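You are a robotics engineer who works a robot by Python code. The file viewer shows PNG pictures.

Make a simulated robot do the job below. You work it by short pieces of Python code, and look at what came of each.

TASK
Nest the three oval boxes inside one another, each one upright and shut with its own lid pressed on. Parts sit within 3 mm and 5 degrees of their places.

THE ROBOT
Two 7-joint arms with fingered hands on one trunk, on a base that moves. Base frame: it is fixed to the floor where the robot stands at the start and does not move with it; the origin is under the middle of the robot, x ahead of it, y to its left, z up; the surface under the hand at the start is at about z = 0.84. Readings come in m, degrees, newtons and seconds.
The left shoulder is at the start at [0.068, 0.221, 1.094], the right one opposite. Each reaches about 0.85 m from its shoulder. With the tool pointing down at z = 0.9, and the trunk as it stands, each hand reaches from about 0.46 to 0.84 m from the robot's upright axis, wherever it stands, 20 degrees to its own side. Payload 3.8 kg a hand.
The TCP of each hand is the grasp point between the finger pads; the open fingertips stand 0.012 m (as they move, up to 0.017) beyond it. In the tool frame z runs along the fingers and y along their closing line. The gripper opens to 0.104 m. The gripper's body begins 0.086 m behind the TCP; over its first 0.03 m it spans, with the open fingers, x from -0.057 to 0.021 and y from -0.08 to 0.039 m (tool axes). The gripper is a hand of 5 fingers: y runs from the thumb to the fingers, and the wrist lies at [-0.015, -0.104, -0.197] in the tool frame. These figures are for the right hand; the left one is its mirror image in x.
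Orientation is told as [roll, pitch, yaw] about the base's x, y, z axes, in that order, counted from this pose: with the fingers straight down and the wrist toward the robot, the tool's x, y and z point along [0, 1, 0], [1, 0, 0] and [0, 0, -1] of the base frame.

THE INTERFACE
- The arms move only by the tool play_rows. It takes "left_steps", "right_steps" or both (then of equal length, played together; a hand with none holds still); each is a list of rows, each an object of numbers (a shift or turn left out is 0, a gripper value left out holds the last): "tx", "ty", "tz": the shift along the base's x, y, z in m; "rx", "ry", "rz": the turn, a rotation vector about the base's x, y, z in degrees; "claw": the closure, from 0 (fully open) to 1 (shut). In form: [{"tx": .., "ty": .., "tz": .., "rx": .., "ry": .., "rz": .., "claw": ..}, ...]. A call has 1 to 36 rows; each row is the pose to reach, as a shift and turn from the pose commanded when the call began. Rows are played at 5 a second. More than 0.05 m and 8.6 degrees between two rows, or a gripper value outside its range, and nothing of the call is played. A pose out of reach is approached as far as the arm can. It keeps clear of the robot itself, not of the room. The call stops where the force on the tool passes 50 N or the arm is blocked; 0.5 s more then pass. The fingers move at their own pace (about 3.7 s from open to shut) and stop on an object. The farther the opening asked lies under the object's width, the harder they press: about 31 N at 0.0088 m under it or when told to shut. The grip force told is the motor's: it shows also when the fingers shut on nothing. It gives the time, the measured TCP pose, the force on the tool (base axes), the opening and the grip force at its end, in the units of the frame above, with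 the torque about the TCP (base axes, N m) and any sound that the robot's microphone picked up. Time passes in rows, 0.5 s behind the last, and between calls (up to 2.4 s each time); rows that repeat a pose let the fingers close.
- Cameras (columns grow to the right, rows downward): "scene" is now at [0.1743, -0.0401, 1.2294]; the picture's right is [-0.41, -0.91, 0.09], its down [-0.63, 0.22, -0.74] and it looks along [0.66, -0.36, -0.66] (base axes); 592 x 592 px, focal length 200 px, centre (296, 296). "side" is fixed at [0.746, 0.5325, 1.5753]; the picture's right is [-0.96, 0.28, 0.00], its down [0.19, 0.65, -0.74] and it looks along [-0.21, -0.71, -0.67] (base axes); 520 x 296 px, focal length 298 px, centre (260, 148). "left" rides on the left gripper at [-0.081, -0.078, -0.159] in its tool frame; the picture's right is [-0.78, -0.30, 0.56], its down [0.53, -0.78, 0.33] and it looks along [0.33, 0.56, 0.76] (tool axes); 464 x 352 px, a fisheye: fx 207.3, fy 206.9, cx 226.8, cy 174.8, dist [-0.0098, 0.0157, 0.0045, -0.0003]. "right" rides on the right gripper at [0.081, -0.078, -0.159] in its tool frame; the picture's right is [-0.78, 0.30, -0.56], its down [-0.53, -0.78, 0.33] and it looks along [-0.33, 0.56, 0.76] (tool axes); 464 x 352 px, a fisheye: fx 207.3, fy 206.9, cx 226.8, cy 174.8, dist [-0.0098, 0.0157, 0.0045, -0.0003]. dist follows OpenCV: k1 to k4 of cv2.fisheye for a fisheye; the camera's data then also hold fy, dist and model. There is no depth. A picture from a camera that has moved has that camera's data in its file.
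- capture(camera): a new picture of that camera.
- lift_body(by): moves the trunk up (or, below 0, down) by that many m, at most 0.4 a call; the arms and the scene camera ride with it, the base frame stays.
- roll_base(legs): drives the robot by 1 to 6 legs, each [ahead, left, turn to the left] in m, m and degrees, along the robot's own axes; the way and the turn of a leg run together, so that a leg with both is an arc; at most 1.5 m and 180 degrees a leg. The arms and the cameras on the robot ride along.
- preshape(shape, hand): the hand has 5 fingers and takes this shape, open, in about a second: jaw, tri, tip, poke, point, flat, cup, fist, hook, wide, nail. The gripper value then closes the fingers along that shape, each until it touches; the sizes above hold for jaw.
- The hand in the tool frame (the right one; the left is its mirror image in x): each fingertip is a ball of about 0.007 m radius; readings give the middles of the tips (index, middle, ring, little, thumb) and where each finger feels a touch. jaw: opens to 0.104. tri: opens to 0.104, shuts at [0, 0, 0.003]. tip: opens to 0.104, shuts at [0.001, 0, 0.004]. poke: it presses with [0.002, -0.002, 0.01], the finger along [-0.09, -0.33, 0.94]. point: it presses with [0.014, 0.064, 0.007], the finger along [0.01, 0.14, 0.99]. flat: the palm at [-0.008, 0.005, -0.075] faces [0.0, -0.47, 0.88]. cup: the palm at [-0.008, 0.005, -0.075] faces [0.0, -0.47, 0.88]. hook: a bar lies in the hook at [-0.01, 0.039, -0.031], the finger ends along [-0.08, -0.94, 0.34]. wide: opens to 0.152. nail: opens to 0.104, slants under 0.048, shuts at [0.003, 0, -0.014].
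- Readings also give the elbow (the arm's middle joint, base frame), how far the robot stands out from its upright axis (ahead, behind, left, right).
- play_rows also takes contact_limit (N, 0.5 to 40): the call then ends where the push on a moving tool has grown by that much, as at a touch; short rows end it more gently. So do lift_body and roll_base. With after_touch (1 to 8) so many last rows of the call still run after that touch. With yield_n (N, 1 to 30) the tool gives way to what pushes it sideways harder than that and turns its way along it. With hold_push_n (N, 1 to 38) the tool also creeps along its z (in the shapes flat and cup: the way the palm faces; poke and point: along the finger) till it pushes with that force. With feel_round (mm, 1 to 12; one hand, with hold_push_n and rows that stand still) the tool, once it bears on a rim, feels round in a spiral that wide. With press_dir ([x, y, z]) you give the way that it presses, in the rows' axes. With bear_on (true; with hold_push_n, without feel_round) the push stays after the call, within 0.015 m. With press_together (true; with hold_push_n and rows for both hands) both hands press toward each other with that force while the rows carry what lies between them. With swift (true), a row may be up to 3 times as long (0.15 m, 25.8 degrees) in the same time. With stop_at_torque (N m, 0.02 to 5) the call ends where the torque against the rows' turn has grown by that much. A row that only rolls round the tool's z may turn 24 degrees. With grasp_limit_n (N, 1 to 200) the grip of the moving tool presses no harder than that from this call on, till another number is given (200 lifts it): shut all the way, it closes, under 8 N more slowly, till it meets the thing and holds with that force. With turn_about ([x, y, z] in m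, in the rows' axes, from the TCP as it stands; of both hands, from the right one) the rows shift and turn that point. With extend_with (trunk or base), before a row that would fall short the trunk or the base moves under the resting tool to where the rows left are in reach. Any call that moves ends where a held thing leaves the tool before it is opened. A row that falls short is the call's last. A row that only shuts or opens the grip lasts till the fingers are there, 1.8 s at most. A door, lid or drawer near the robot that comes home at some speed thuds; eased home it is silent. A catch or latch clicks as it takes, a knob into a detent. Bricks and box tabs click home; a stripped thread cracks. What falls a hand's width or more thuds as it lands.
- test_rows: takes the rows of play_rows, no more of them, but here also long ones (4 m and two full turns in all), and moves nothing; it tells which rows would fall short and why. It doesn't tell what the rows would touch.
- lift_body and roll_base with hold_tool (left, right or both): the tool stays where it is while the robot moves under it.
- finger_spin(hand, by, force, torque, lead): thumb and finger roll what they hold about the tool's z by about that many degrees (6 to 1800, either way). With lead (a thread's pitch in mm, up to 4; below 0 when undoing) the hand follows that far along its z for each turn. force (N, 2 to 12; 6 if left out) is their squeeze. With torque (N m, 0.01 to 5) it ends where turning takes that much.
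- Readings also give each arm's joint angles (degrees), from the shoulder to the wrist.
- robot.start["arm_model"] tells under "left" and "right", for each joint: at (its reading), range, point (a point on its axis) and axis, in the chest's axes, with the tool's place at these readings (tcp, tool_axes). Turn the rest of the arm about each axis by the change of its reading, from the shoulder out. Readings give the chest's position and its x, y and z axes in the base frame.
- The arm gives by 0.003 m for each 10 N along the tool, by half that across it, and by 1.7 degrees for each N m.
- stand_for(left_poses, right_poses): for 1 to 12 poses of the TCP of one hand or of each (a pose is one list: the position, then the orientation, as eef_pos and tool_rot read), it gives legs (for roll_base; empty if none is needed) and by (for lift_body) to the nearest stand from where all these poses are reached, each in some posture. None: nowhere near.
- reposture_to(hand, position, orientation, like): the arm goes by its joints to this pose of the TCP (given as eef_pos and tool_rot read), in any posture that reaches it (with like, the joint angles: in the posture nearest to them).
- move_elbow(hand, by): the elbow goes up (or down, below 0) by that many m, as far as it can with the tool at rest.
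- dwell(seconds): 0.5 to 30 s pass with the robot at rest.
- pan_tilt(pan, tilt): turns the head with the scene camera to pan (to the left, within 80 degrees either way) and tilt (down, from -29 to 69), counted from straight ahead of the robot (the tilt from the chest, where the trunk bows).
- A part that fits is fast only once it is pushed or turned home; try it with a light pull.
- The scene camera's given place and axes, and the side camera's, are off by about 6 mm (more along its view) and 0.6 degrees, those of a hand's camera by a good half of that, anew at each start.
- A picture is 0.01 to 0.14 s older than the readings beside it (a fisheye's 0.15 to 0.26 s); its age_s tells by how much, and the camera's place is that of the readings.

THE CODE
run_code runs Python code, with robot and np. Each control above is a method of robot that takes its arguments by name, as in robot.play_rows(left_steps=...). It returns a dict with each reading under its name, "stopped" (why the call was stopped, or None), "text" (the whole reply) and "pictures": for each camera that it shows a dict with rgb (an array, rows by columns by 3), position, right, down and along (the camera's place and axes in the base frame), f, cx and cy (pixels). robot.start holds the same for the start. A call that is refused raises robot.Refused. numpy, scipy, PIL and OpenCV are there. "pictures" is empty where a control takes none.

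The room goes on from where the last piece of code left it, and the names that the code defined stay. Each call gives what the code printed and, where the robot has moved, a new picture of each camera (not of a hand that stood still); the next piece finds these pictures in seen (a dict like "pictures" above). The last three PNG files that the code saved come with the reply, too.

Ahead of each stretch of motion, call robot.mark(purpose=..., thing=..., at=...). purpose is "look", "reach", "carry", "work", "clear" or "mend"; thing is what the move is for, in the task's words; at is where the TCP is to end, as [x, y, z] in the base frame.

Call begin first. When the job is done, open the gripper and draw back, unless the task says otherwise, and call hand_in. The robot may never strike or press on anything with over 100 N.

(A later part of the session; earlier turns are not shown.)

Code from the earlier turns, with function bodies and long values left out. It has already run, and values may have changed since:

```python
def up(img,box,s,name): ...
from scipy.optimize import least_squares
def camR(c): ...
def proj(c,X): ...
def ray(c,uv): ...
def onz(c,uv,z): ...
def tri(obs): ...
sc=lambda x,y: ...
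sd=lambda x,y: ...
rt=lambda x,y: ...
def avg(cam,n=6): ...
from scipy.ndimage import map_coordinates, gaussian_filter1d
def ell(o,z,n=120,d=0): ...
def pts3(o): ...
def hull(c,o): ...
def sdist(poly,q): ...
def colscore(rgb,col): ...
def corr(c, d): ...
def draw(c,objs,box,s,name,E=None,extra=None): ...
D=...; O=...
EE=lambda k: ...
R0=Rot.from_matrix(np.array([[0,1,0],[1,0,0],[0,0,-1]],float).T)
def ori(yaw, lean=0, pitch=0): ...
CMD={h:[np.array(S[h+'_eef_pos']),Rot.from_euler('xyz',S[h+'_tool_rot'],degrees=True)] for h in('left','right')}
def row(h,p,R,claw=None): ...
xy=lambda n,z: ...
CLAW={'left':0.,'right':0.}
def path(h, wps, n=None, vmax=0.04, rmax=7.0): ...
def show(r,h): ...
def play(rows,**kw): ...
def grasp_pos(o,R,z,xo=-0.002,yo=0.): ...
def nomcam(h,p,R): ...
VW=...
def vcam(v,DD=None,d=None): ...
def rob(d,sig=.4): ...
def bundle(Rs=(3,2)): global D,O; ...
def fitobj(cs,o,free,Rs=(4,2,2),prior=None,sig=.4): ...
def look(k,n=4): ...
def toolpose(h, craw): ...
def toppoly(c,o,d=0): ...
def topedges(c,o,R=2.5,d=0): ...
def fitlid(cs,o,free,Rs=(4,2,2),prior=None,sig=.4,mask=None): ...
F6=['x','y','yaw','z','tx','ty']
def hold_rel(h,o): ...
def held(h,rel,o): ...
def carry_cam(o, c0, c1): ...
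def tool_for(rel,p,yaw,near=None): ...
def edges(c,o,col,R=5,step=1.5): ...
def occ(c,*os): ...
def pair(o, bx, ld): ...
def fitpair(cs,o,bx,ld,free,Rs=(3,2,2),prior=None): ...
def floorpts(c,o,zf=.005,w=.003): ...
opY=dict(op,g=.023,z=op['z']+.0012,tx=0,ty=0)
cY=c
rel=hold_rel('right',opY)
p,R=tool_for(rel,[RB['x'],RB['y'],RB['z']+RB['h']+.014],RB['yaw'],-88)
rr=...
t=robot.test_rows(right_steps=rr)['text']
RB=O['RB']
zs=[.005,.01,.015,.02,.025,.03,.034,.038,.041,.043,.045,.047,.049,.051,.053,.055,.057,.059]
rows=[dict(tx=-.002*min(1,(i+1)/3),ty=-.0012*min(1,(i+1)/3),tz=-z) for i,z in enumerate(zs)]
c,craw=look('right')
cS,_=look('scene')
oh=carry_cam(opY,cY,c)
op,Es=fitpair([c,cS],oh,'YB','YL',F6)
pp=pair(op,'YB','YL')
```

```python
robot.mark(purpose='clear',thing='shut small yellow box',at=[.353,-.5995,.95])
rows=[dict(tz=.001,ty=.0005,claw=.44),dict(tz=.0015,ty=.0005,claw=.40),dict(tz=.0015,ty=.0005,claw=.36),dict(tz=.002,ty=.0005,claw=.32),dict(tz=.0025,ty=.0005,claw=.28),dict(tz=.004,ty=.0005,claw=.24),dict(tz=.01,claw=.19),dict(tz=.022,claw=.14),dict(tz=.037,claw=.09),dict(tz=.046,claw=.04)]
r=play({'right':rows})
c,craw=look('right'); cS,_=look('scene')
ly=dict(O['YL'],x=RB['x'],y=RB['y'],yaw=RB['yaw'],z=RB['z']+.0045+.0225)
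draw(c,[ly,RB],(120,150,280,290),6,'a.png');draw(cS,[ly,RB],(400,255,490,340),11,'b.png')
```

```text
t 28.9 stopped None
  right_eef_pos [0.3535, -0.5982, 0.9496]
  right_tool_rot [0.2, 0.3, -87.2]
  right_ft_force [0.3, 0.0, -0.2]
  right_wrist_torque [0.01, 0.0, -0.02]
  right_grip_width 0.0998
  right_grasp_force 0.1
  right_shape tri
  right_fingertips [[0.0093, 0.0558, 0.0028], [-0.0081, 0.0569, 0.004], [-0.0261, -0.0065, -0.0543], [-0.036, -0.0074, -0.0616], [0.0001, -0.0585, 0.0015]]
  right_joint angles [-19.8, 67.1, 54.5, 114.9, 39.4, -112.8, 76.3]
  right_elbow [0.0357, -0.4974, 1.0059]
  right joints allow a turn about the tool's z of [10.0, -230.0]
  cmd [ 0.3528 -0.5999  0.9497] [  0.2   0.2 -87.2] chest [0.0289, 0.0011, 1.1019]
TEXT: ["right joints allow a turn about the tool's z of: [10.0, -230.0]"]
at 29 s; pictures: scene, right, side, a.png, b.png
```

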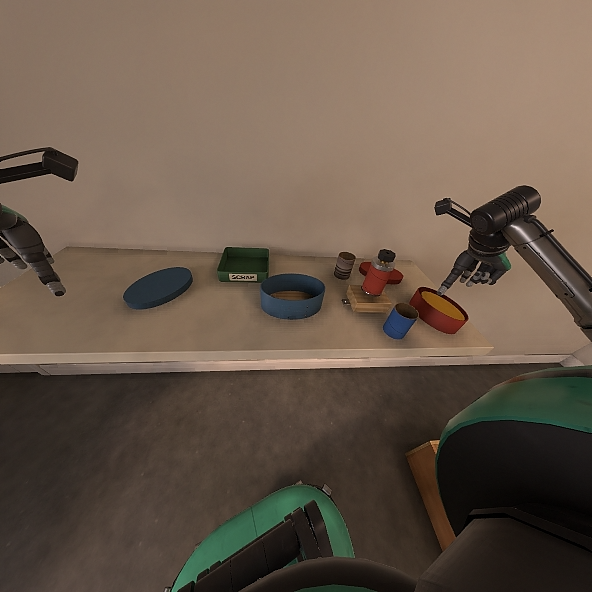

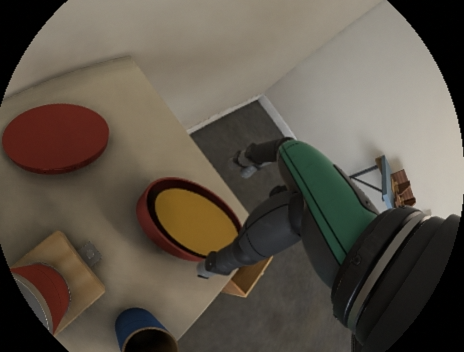

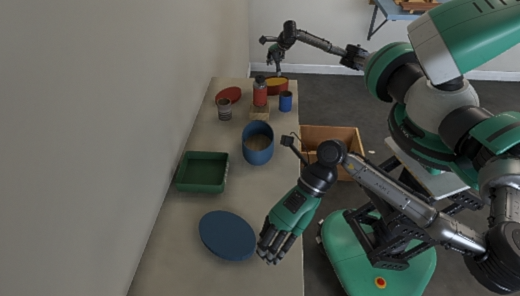

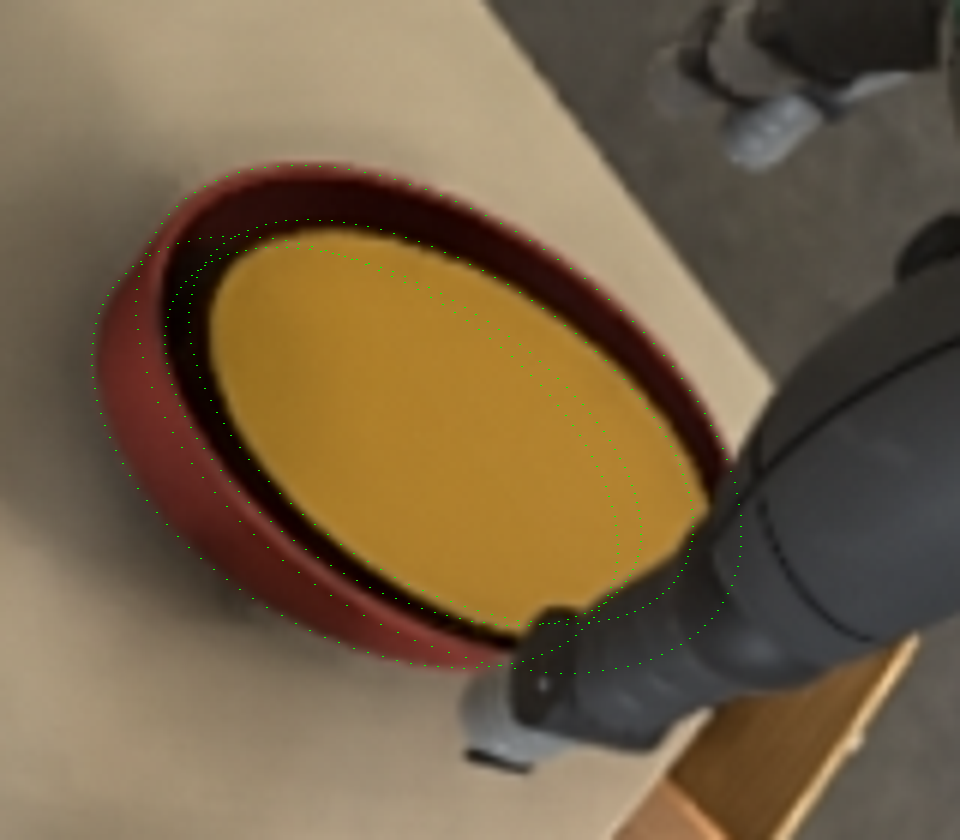

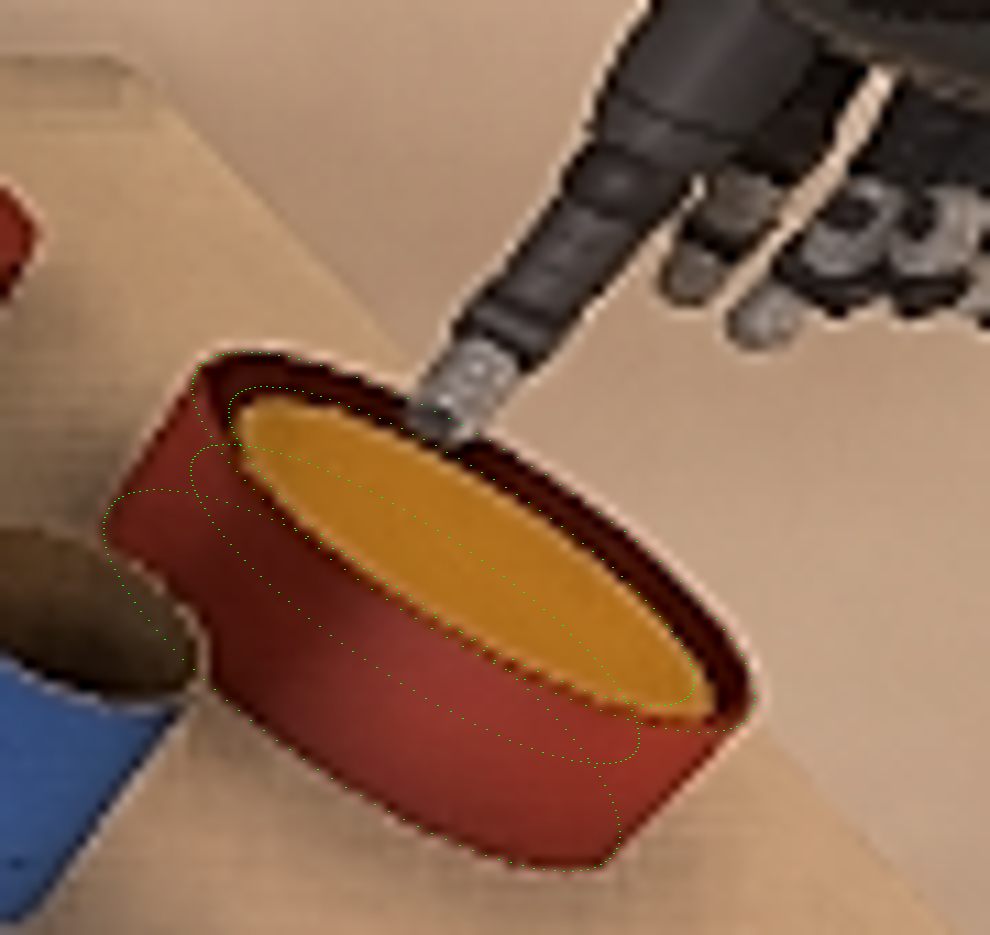

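```python
def faceedges(c,o,R=6):
    p=toppoly(c,o); t=np.roll(p,-1,0)-np.roll(p,1,0); n=np.stack([t[:,1],-t[:,0]],1); n/=np.linalg.norm(n,axis=1)[:,None]
    img=np.asarray(c['rgb'],float); out=[]; rr=np.arange(-R-2,R+2,.2)
    for pi,ni in zip(p,n):
        q=pi+rr[:,None]*ni
        pr=np.stack([map_coordinates(img[...,k],[q[:,1],q[:,0]],order=1) for k in range(3)],1)
        g=-gaussian_filter1d(pr[:,0],2,order=1,mode='nearest'); g0=g.copy(); cs=colscore(pr,o['col'])
        g0[10:][cs[:-10]<0]=0; g0[:10]=0; g0[-10:]=0; i=g0.argmax()
        if i<10 or pr[i+9].mean()>30: continue
        w=np.maximum(g[i-5:i+6],0)**3; out.append(pi+ni*(rr[i-5:i+6]@w/w.sum()))
    return np.array(out).reshape(-1,2)
def fitface(cs,o,free,Rs=(6,3,2),d=0):
    o=dict(o); o.setdefault('tx',0.); o.setdefault('ty',0.); xs=np.array([1 if k in('yaw','tx','ty') else .001 for k in free])
    for R in Rs:
        Es=[faceedges(c,o,R) for c in cs]
        s=least_squares(lambda p:np.concatenate([rob(sdist(toppoly(c,dict(o,**dict(zip(free,p)))),e),.4 if R<4 else 2) for c,e in zip(cs,Es) if len(e)]),[o[k] for k in free],x_scale=xs); o.update(zip(free,s.x))
    sdv=np.sqrt(np.diag(np.linalg.pinv(s.jac.T@s.jac)))
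    print({k:(round(float(o[k]),4),round(float(d),4)) for k,d in zip(free,sdv)},'n',[len(e) for e in Es]); return o,Es
def localize(cam,craw,objs):
    d=np.zeros(6)
    for R in(3,2):
        cc=corr(craw,D[cam]+d); Es=[edges(cc,o,o['col'],R) for o in objs]
        s=least_squares(lambda p:np.concatenate([rob(sdist(hull(corr(craw,D[cam]+p),o),e)) for o,e in zip(objs,Es) if len(e)]+[p/np.array([.0006]*3+[.12]*3)]),d,x_scale=[.001]*3+[.1]*3); d=s.x
    print('loc',d,[len(e) for e in Es]); return dict(corr(craw,D[cam]+d),occ=[])
c=localize('right',craw,[O['RL']]); cS=localize('scene',avg('scene'),[O['BB'],O['BL'],O['RL']])
RB2,_=fitobj([c,cS],RB,['x','y','yaw']); fitobj([c],RB,['x','y','yaw']); fitobj([cS],RB,['x','y','yaw'])
fitface([c],ly,['x','y','yaw']); fitface([c],ly,['x','y','yaw','z']); ly2,Es=fitface([c,cS],ly,['x','y','yaw','z','a','b'])
draw(c,[ly2,RB2],(120,150,280,290),6,'a.png',Es[0]);draw(cS,[ly2,RB2],(400,255,490,340),11,'b.png',Es[1])
```

```text
loc [-0.0007 -0.0001  0.0001  0.0024 -0.0713 -0.0296] [114]
loc [ 0.0001  0.     -0.0002  0.005  -0.0014 -0.0112] [115, 117, 42]
{'x': (0.3538, 0.0002), 'y': (-0.5967, 0.0001), 'yaw': (1.7251, 0.4556)} n [113, 91] med [0.17, 0.13]
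{'x': (0.354, 0.0003), 'y': (-0.5966, 0.0002), 'yaw': (1.9273, 0.5238)} n [112] med [0.14]
{'x': (0.3537, 0.0004), 'y': (-0.5973, 0.0006), 'yaw': (1.3692, 1.1905)} n [91] med [0.11]
{'x': (0.3502, 0.0002), 'y': (-0.5965, 0.0002), 'yaw': (1.4398, 0.4447)} n [99]
{'x': (0.3504, 0.0002), 'y': (-0.5949, 0.0004), 'yaw': (0.4052, 0.4295), 'z': (0.871, 0.0008)} n [95]
{'x': (0.3489, 0.0004), 'y': (-0.5966, 0.0003), 'yaw': (0.456, 0.4503), 'z': (0.8667, 0.0005), 'a': (0.0607, 0.0004), 'b': (0.0338, 0.0002)} n [95, 63]
at 29 s; pictures: a.png, b.png
```

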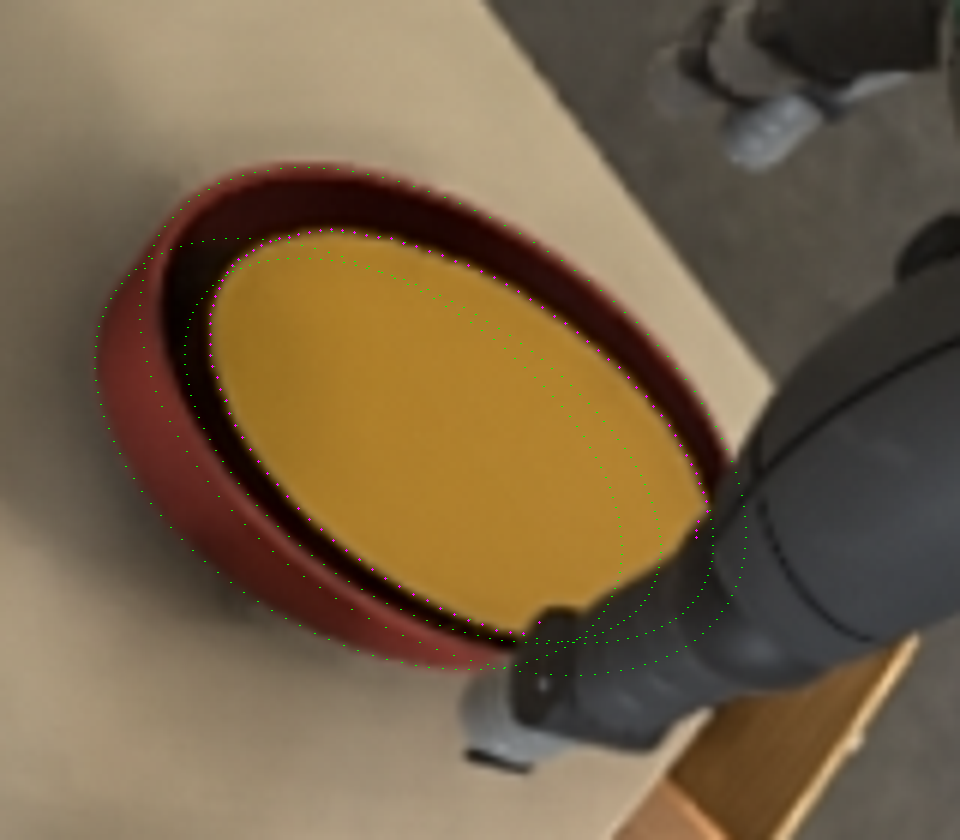

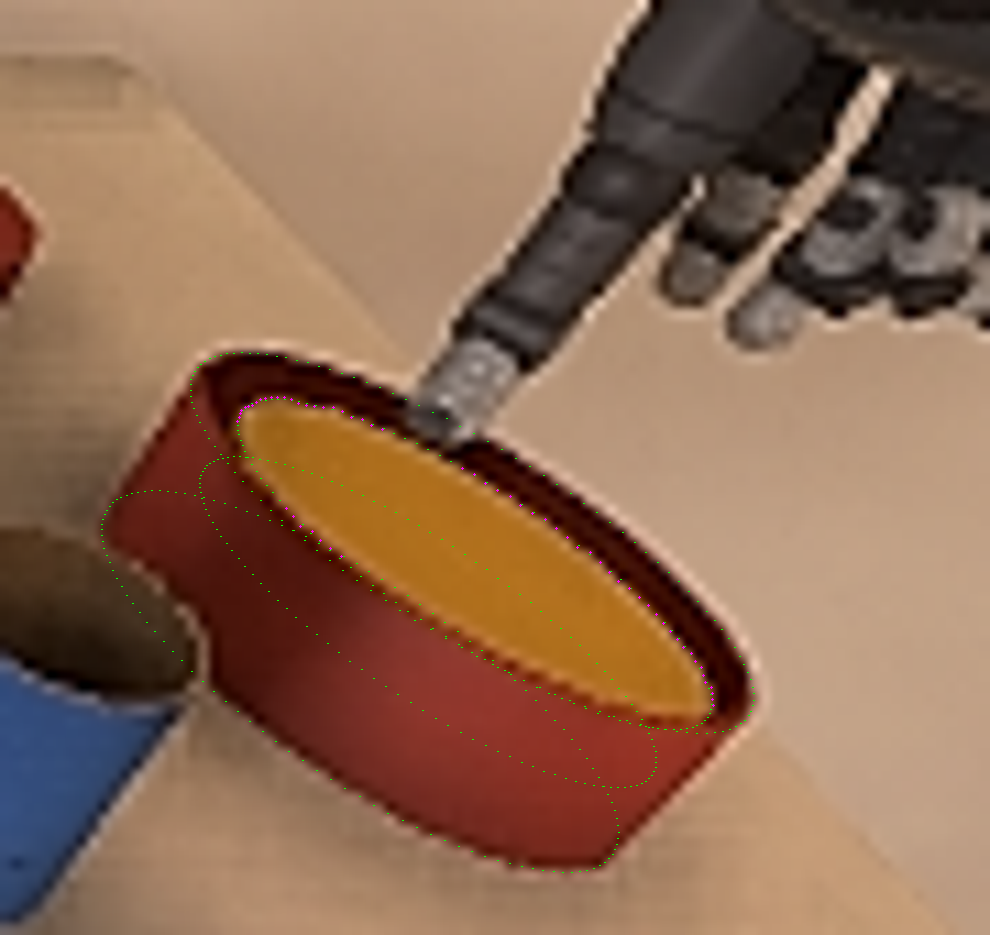

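```python
robot.mark(purpose='mend',thing='shut small yellow box',at=[.354,-.597,.899])
rows=[dict(tx=-.004*min(1,i/8),ty=.0015*min(1,i/8),tz=-.038*i/11,claw=.04+.58*i/11) for i in range(1,12)]
rows+=[dict(tx=-.004,ty=.0015,tz=-z) for z in(.041,.044,.046,.048,.0495,.051,.052,.053,.054,.055,.056,.057,.058)]
r=play({'right':rows},contact_limit=2)
c,craw=look('right'); c=localize('right',craw,[O['RL']])
RB3,_=fitobj([c],RB2,['x','y','yaw']); l3,Es=fitface([c],ly2,['x','y','yaw'])
draw(c,[l3,RB3],(130,140,290,290),6,'a.png',Es[0])
```

```text
t 33.3 stopped stopped in row 20 (right hand): the force on the tool changed by as much as was asked; the commanded pose now lies on the row's line, as far along as the tool got
  right_eef_pos [0.3495, -0.595, 0.8986]
  right_tool_rot [0.2, 0.3, -87.2]
  right_ft_force [0.3, -1.4, 1.4]
  right_wrist_torque [0.0, 0.03, 0.02]
  right_grip_width 0.0389
  right_grasp_force 0.1
  right_shape tri
  right_fingertips [[0.0094, 0.0274, 0.0039], [-0.0091, 0.0271, 0.0038], [-0.0261, -0.0065, -0.0543], [-0.036, -0.0074, -0.0616], [-0.0002, -0.0283, 0.0029]]
  right_touch [[0.0141, 0.0277, 0.0118], None, None, None, None]
  right_joint angles [-23.2, 62.2, 50.9, 116.7, 35.7, -107.3, 78.7]
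  right_elbow [0.0193, -0.4909, 0.9883]
  right joints allow a turn about the tool's z of [30.0, -240.0]
  stopped in row 20 (right hand) the force on the tool changed by as much as was asked; the commanded pose now lies on the row's line, as far along as the tool got
  cmd [ 0.3495 -0.595   0.8986] [  0.2   0.3 -87.2] chest [0.0289, -0.0003, 1.1013]
TEXT: ["right joints allow a turn about the tool's z of: [30.0, -240.0]", "stopped in row 20 (right hand): the force on the tool changed by as much as was asked; the commanded pose now lies on the row's line, as far along as the tool got"]
loc [-0.0011 -0.0004  0.0009 -0.0699  0.0005 -0.0528] [160]
{'x': (0.3547, 0.0002), 'y': (-0.5971, 0.0001), 'yaw': (1.6764, 0.3282)} n [108] med [0.1]
{'x': (0.3495, 0.0002), 'y': (-0.5965, 0.0003), 'yaw': (0.1204, 0.5479)} n [62]
at 33 s; pictures: scene, right, side, a.png
```

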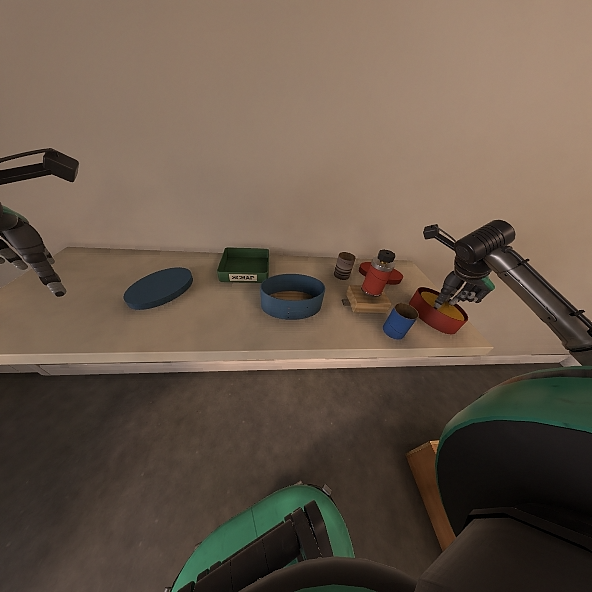

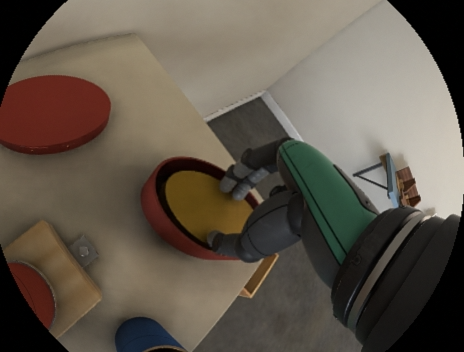

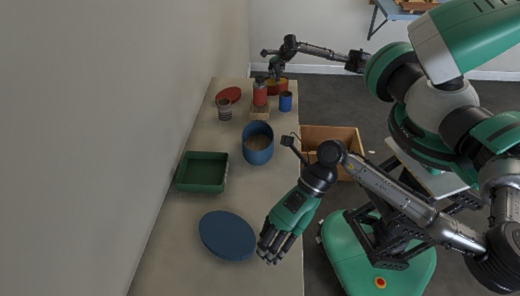

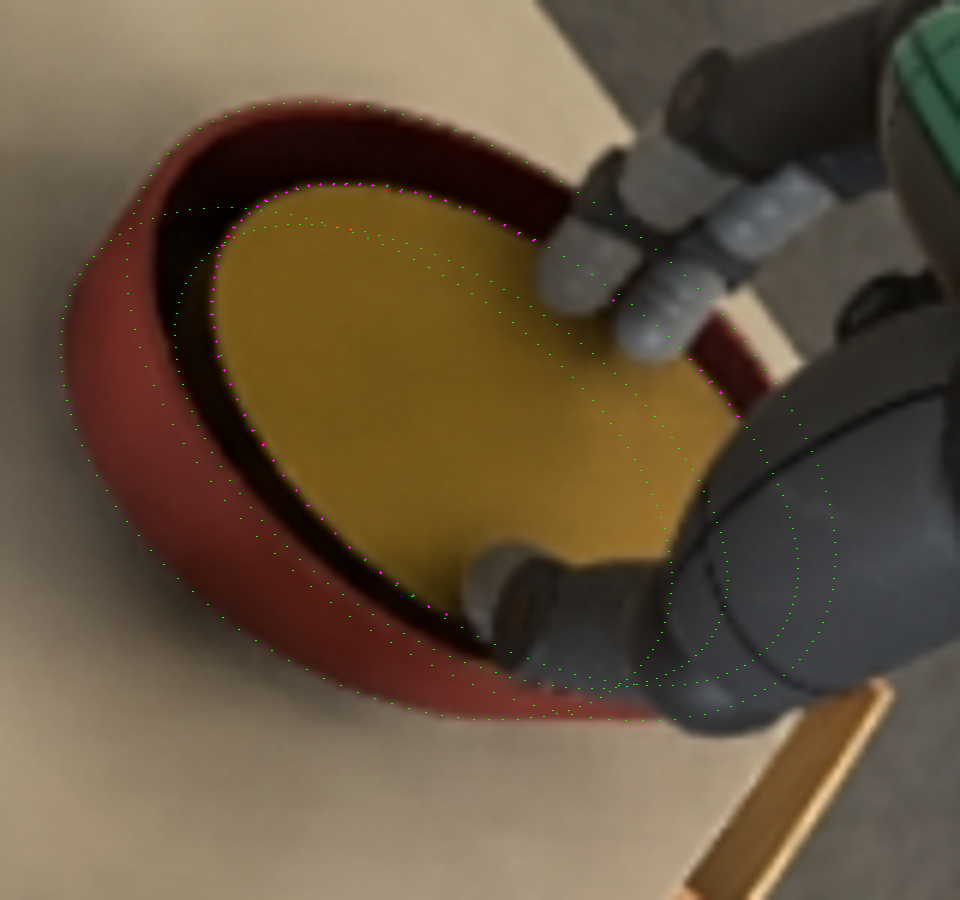

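```python
r=play({'right':[dict(tz=-.0006,rx=-.6),dict(tz=-.0013,rx=-1.2)]})
if r.get('right_touch') and r['right_touch'][4] is not None and (r['right_touch'][0] is not None or r['right_touch'][1] is not None):
    r=play({'right':[dict(tx=.0012*i,rz=.25*i) for i in range(1,5)]})
c,craw=look('right'); c=localize('right',craw,[O['RL']])
RB3,_=fitobj([c],RB2,['x','y','yaw']); l3,Es=fitface([c],dict(ly2,x=.352),['x','y','yaw'])
draw(c,[l3,RB3],(130,140,290,290),6,'a.png',Es[0])
```

```text
t 34.1 stopped None
  right_eef_pos [0.3498, -0.5949, 0.899]
  right_tool_rot [0.3, -0.8, -87.2]
  right_ft_force [-0.1, 1.0, 4.8]
  right_wrist_torque [0.14, 0.01, 0.0]
  right_grip_width 0.0392
  right_grasp_force 0.0
  right_shape tri
  right_fingertips [[0.0094, 0.0274, 0.0039], [-0.0091, 0.0271, 0.0038], [-0.0261, -0.0065, -0.0543], [-0.036, -0.0074, -0.0616], [-0.0002, -0.0283, 0.0029]]
  right_touch [None, None, None, None, [0.0039, -0.0314, 0.0115]]
  right_joint angles [-23.5, 62.1, 50.6, 117.3, 34.6, -107.1, 79.2]
  right_elbow [0.0163, -0.4905, 0.9907]
  right joints allow a turn about the tool's z of [30.0, -240.0]
  cmd [ 0.3495 -0.595   0.8973] [  0.1414  -0.8986 -87.1997] chest [0.0286, 0.0001, 1.1014]
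TEXT: ["right joints allow a turn about the tool's z of: [30.0, -240.0]"]
loc [-0.0018 -0.0007  0.001  -0.0778 -0.054  -0.0706] [166]
{'x': (0.3544, 0.0002), 'y': (-0.5968, 0.0001), 'yaw': (1.0247, 0.3369)} n [107] med [0.13]
{'x': (0.3494, 0.0002), 'y': (-0.5962, 0.0002), 'yaw': (0.2951, 0.5494)} n [61]
at 34 s; pictures: scene, side, a.png
```

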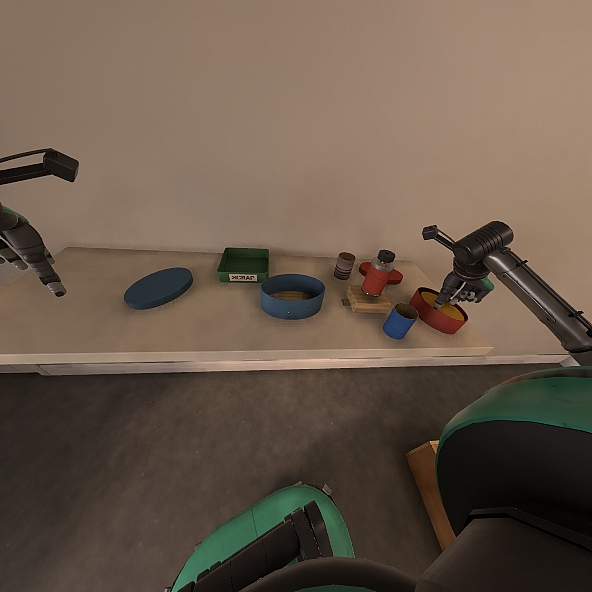

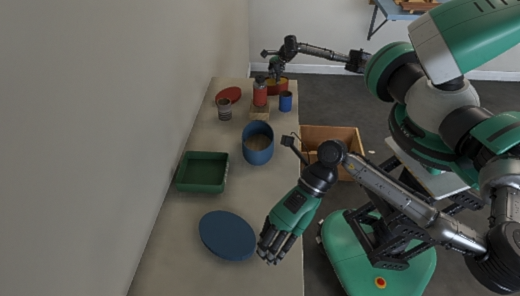

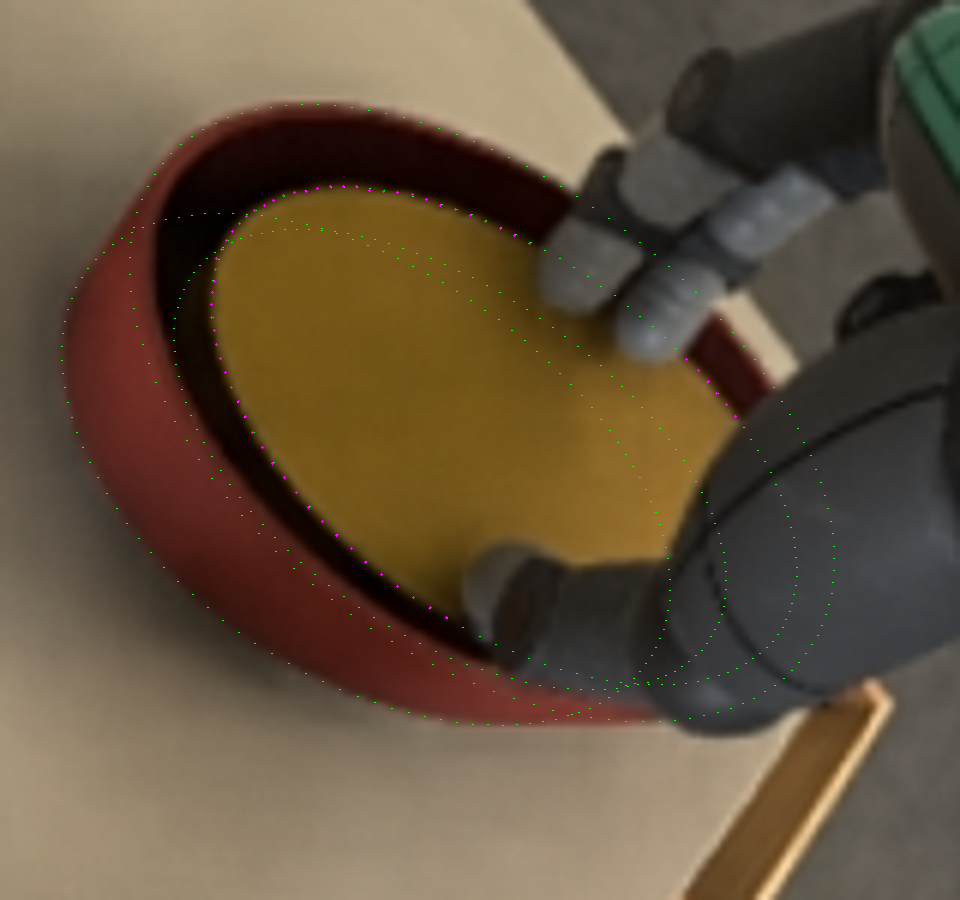

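```python
r=play({'right':[dict(tz=.0002,rx=.85),dict(tz=.0002,rx=.85,tx=.0005)]+[dict(tz=.0002,rx=.85,tx=.0005+.0011*i,rz=.2*i) for i in range(1,5)]})
c,craw=look('right'); c=localize('right',craw,[O['RL']])
RB3,_=fitobj([c],RB2,['x','y','yaw'],Rs=(6,3,2)); l3,Es=fitface([c],dict(ly2,x=.352),['x','y','yaw'])
draw(c,[l3,RB3],(130,140,290,290),6,'a.png',Es[0])
```

```text
t 35.7 stopped None
  right_eef_pos [0.3534, -0.5967, 0.8976]
  right_tool_rot [0.0, 0.1, -86.1]
  right_ft_force [-1.3, -0.2, 4.0]
  right_wrist_torque [0.03, 0.05, 0.01]
  right_grip_width 0.0394
  right_grasp_force 0.0
  right_shape tri
  right_fingertips [[0.0094, 0.0274, 0.0039], [-0.0091, 0.0271, 0.0038], [-0.0261, -0.0065, -0.0543], [-0.036, -0.0074, -0.0616], [-0.0004, -0.0277, 0.0033]]
  right_touch [None, None, None, None, [0.0022, -0.031, 0.0116]]
  right_joint angles [-22.9, 62.7, 50.2, 116.3, 35.6, -106.5, 78.2]
  right_elbow [0.0179, -0.4904, 0.9894]
  right joints allow a turn about the tool's z of [30.0, -240.0]
  cmd [ 0.3544 -0.595   0.8975] [  0.1888  -0.0499 -86.4001] chest [0.0288, -0.0003, 1.1013]
TEXT: ["right joints allow a turn about the tool's z of: [30.0, -240.0]"]
loc [-0.001  -0.0003  0.0009 -0.0824  0.0144 -0.0715] [162]
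{'x': (0.3547, 0.0002), 'y': (-0.597, 0.0001), 'yaw': (1.8085, 0.3363)} n [107] med [0.13]
{'x': (0.3498, 0.0002), 'y': (-0.5963, 0.0003), 'yaw': (-0.1055, 0.6161)} n [59]
at 36 s; pictures: scene, right, side, a.png
```

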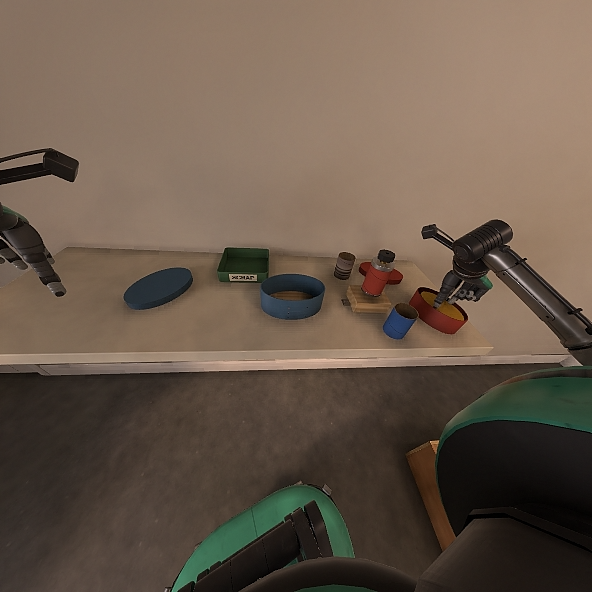

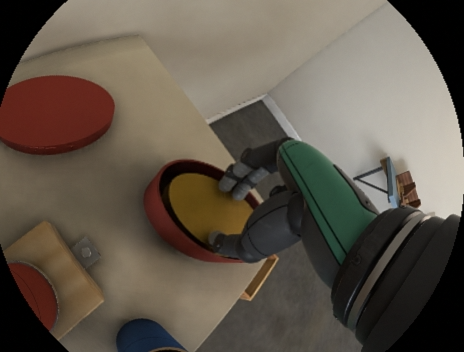

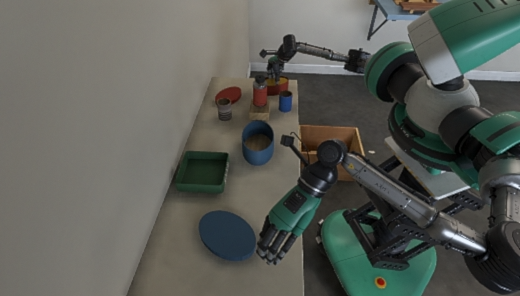

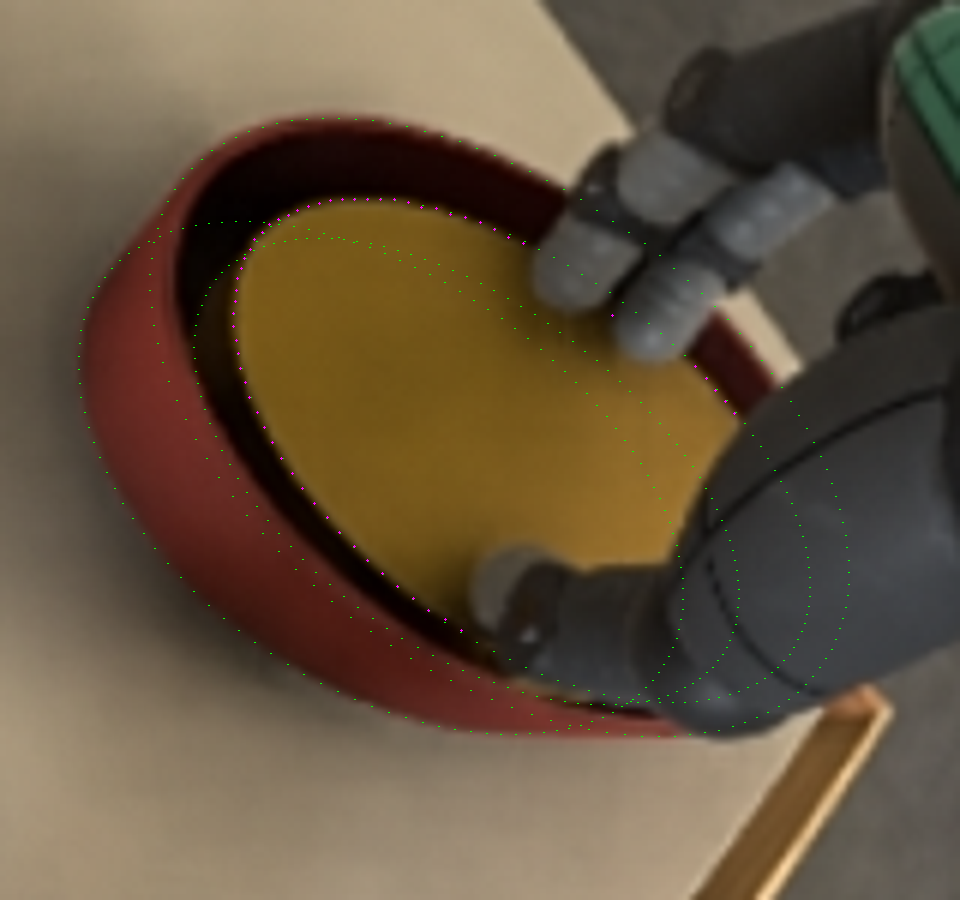

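```python
r=play({'right':[dict(tx=.001*i) for i in (1,2,3,4,4)]})
c,craw=look('right'); c=localize('right',craw,[O['RL']])
RB3,_=fitobj([c],RB2,['x','y','yaw'],Rs=(6,3,2)); l3,Es=fitface([c],dict(ly2,x=.352),['x','y','yaw'])
draw(c,[l3,RB3],(130,140,290,290),6,'a.png',Es[0])
```

```text
t 36.9 stopped None
  right_eef_pos [0.3574, -0.5975, 0.8975]
  right_tool_rot [0.0, 0.1, -86.1]
  right_ft_force [0.3, 0.4, 1.4]
  right_wrist_torque [0.04, 0.01, -0.05]
  right_grip_width 0.0402
  right_grasp_force 0.0
  right_shape tri
  right_fingertips [[0.0094, 0.0274, 0.0039], [-0.0091, 0.0271, 0.0038], [-0.0261, -0.0065, -0.0543], [-0.036, -0.0074, -0.0616], [0.0006, -0.0285, 0.0031]]
  right_touch [None, None, None, None, [0.0045, -0.0322, 0.0118]]
  right_joint angles [-22.4, 63.6, 49.4, 115.6, 35.9, -106.3, 78.9]
  right_elbow [0.021, -0.4913, 0.9943]
  right joints allow a turn about the tool's z of [30.0, -240.0]
  cmd [ 0.3584 -0.595   0.8975] [  0.1888  -0.0499 -86.4001] chest [0.029, -0.0003, 1.1013]
TEXT: ["right joints allow a turn about the tool's z of: [30.0, -240.0]"]
loc [-0.0009 -0.0004  0.0009 -0.0561  0.0122 -0.0504] [171]
{'x': (0.3547, 0.0002), 'y': (-0.5969, 0.0002), 'yaw': (1.7126, 0.3523)} n [106] med [0.13]
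{'x': (0.3499, 0.0002), 'y': (-0.5961, 0.0003), 'yaw': (-0.2129, 0.6202)} n [56]
at 37 s; pictures: scene, right, side, a.png
```

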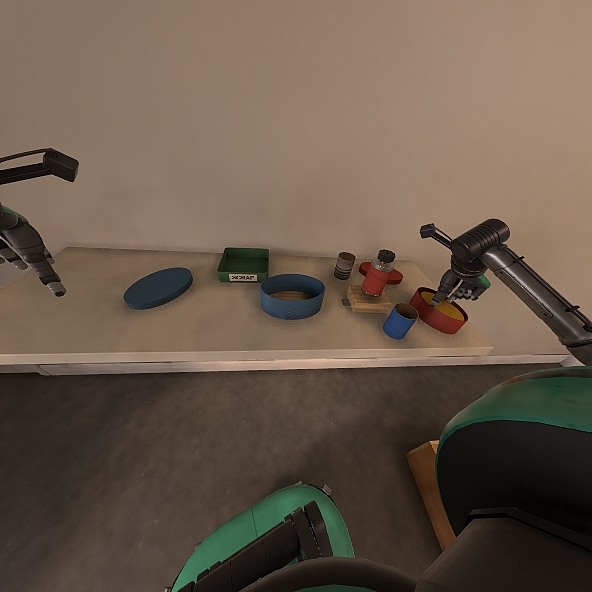

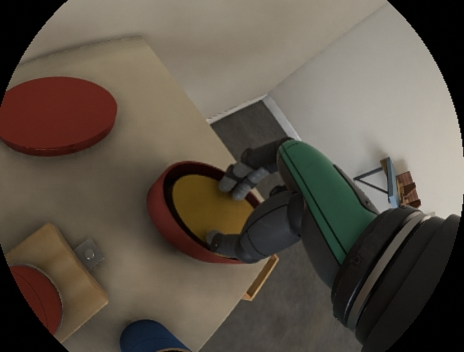

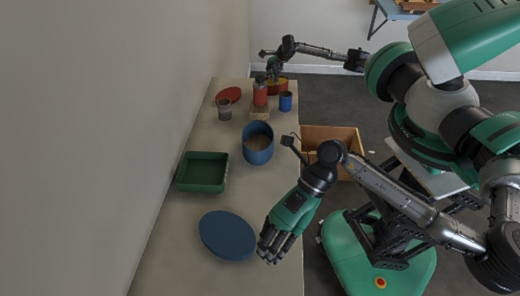

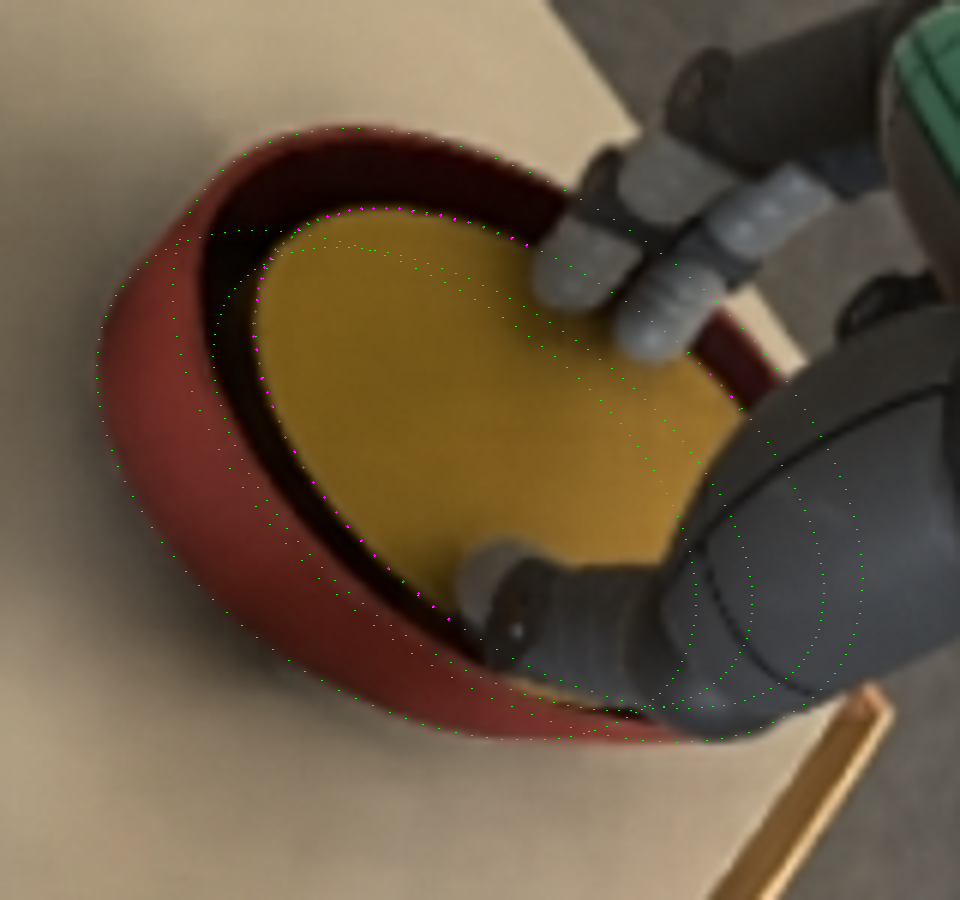

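```python
CMD['right'][0]=np.array([.3578,-.5968,.8975])
Rf=ori(-55,0,12); tip=np.array([-0.008,0.106,-0.019])
pf=np.array([.35,-.5963,.8875+.007])-(Rf*R0).apply(tip); print(pf,nomcam('right',pf,Rf),pf+(Rf*R0).apply([-.015,-.104,-.197]))
t=robot.test_rows(right_steps=[row('right',CMD['right'][0]+[0,0,.03],CMD['right'][1]),row('right',pf+[0,0,.02],Rf),row('right',pf,Rf)])['text']; print(t)
if t.startswith('every row'):
    robot.mark(purpose='mend',thing='shut small yellow box',at=[float(x) for x in pf])
    r=play({'right':path('right',[(CMD['right'][0]+[-.006,.004,.03],ori(-83,0,1))],vmax=.014)})
    r=robot.preshape(shape='flat',hand='right'); CLAW['right']=0.; show(r,'right')
```

```text
[ 0.2948 -0.5035  0.898 ] [ 0.3364 -0.4217  1.0697] [ 0.2477 -0.4624  1.1123]
every row is in reach
right fingertips at the last pose, as now bent (base frame): [[0.316, -0.52, 0.889], [0.301, -0.53, 0.889], [0.276, -0.522, 0.953], [0.268, -0.529, 0.96], [0.279, -0.48, 0.901]]
t 38.0 stopped None
  right_eef_pos [0.3522, -0.593, 0.9282]
  right_tool_rot [-0.2, 1.0, -83.2]
  right_ft_force [0.0, -0.5, 1.0]
  right_wrist_torque [-0.06, 0.02, 0.0]
  right_grip_width 0.04
  right_grasp_force 0.1
  right_shape tri
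  right_fingertips [[0.0094, 0.0274, 0.0039], [-0.0091, 0.0271, 0.0038], [-0.0261, -0.0065, -0.0543], [-0.036, -0.0074, -0.0616], [0.0006, -0.0285, 0.0031]]
  right_joint angles [-21.0, 63.5, 53.8, 116.9, 38.3, -109.4, 73.3]
  right_elbow [0.0241, -0.492, 0.9927]
  right joints allow a turn about the tool's z of [20.0, -230.0]
  cmd [ 0.3518 -0.5928  0.9275] [ -0.   1. -83.] chest [0.0291, -0.0005, 1.1013]
TEXT: ["right joints allow a turn about the tool's z of: [20.0, -230.0]"]
t 38.9 stopped None
  right_eef_pos [0.3523, -0.5931, 0.928]
  right_tool_rot [-0.2, 1.0, -83.2]
  right_ft_force [0.0, 0.7, 0.5]
  right_wrist_torque [0.03, 0.02, -0.01]
  right_grip_width 0.0959
  right_grasp_force 0.0
  right_shape flat
  right_fingertips [[0.0109, 0.0921, -0.019], [-0.0107, 0.0985, -0.0129], [-0.0348, 0.0892, -0.0157], [-0.055, 0.0665, -0.0279], [0.0475, 0.0541, -0.0472]]
  right_joint angles [-21.0, 63.6, 53.7, 116.8, 38.3, -109.4, 73.3]
  right_elbow [0.0241, -0.492, 0.9927]
  cmd [ 0.3518 -0.5928  0.9275] [ -0.   1. -83.] chest [0.0291, -0.0005, 1.1013]
at 39 s; pictures: scene, right, side
```

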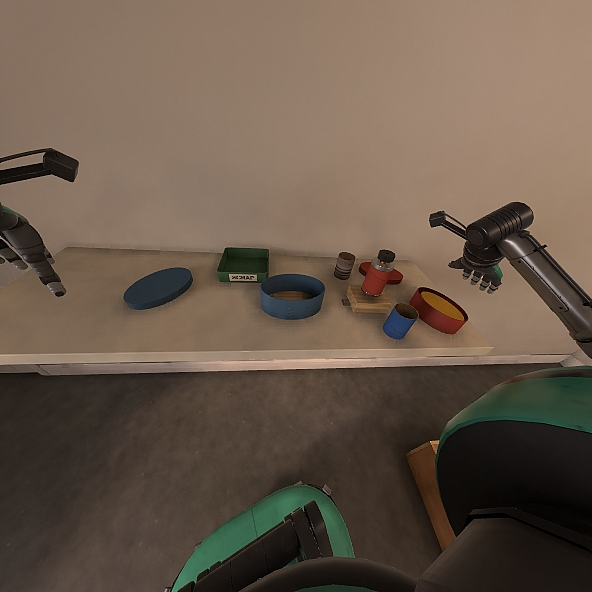

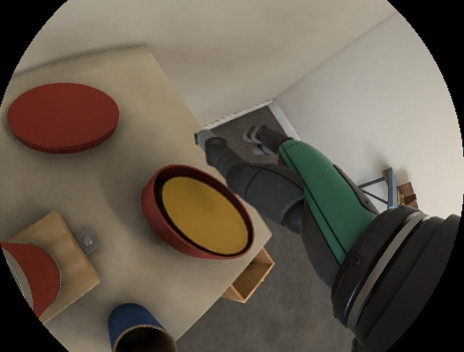

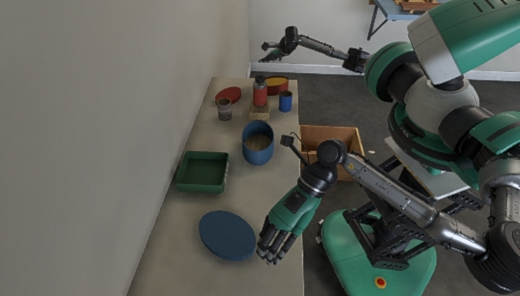

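```python
import re
def tips_now(h):
    t=robot.test_rows(**{h+'_steps':[dict(tz=0.)]})['text']; X=np.array(eval(t[t.index('[['):t.index(']]')+2])); return X,(CMD[h][1]*R0).inv().apply(X-CMD[h][0])
X,T=tips_now('right'); print(X,T)
c,craw=look('right'); c=localize('right',craw,[O['RL']]); cS=localize('scene',avg('scene'),[O['BB'],O['BL'],O['RL']])
RB3,_=fitobj([c,cS],RB2,['x','y','yaw','a','b','h']); l3,Es=fitface([c,cS],ly2,['x','y','yaw','z','a','b'])
draw(c,[l3,RB3],(130,110,300,270),6,'a.png',Es[0],extra=X); draw(cS,[],(400,230,530,340),8,'b.png',extra=X)
```

```text
[[ 0.373 -0.683  0.945]
 [ 0.353 -0.693  0.939]
 [ 0.327 -0.686  0.942]
 [ 0.305 -0.667  0.955]
 [ 0.404 -0.642  0.974]] [[ 0.01    0.0918 -0.0191]
 [-0.011   0.0994 -0.0132]
 [-0.036   0.0892 -0.0161]
 [-0.0555  0.0675 -0.0287]
 [ 0.0458  0.0544 -0.0475]]
loc [-0.0005 -0.0001  0.0006 -0.0646  0.0065 -0.0284] [158]
loc [ 0.0001  0.     -0.0002  0.0051  0.0006  0.0032] [116, 117, 43]
{'x': (0.3549, 0.0003), 'y': (-0.5971, 0.0003), 'yaw': (1.5275, 0.3568), 'a': (0.07, 0.0003), 'b': (0.043, 0.0003), 'h': (0.0504, 0.0007)} n [167, 93] med [0.13, 0.25]
{'x': (0.3498, 0.0002), 'y': (-0.5966, 0.0003), 'yaw': (0.1877, 0.2922), 'z': (0.8665, 0.0005), 'a': (0.0604, 0.0002), 'b': (0.0337, 0.0002)} n [120, 70]
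at 39 s; pictures: scene, side, a.png, b.png
```

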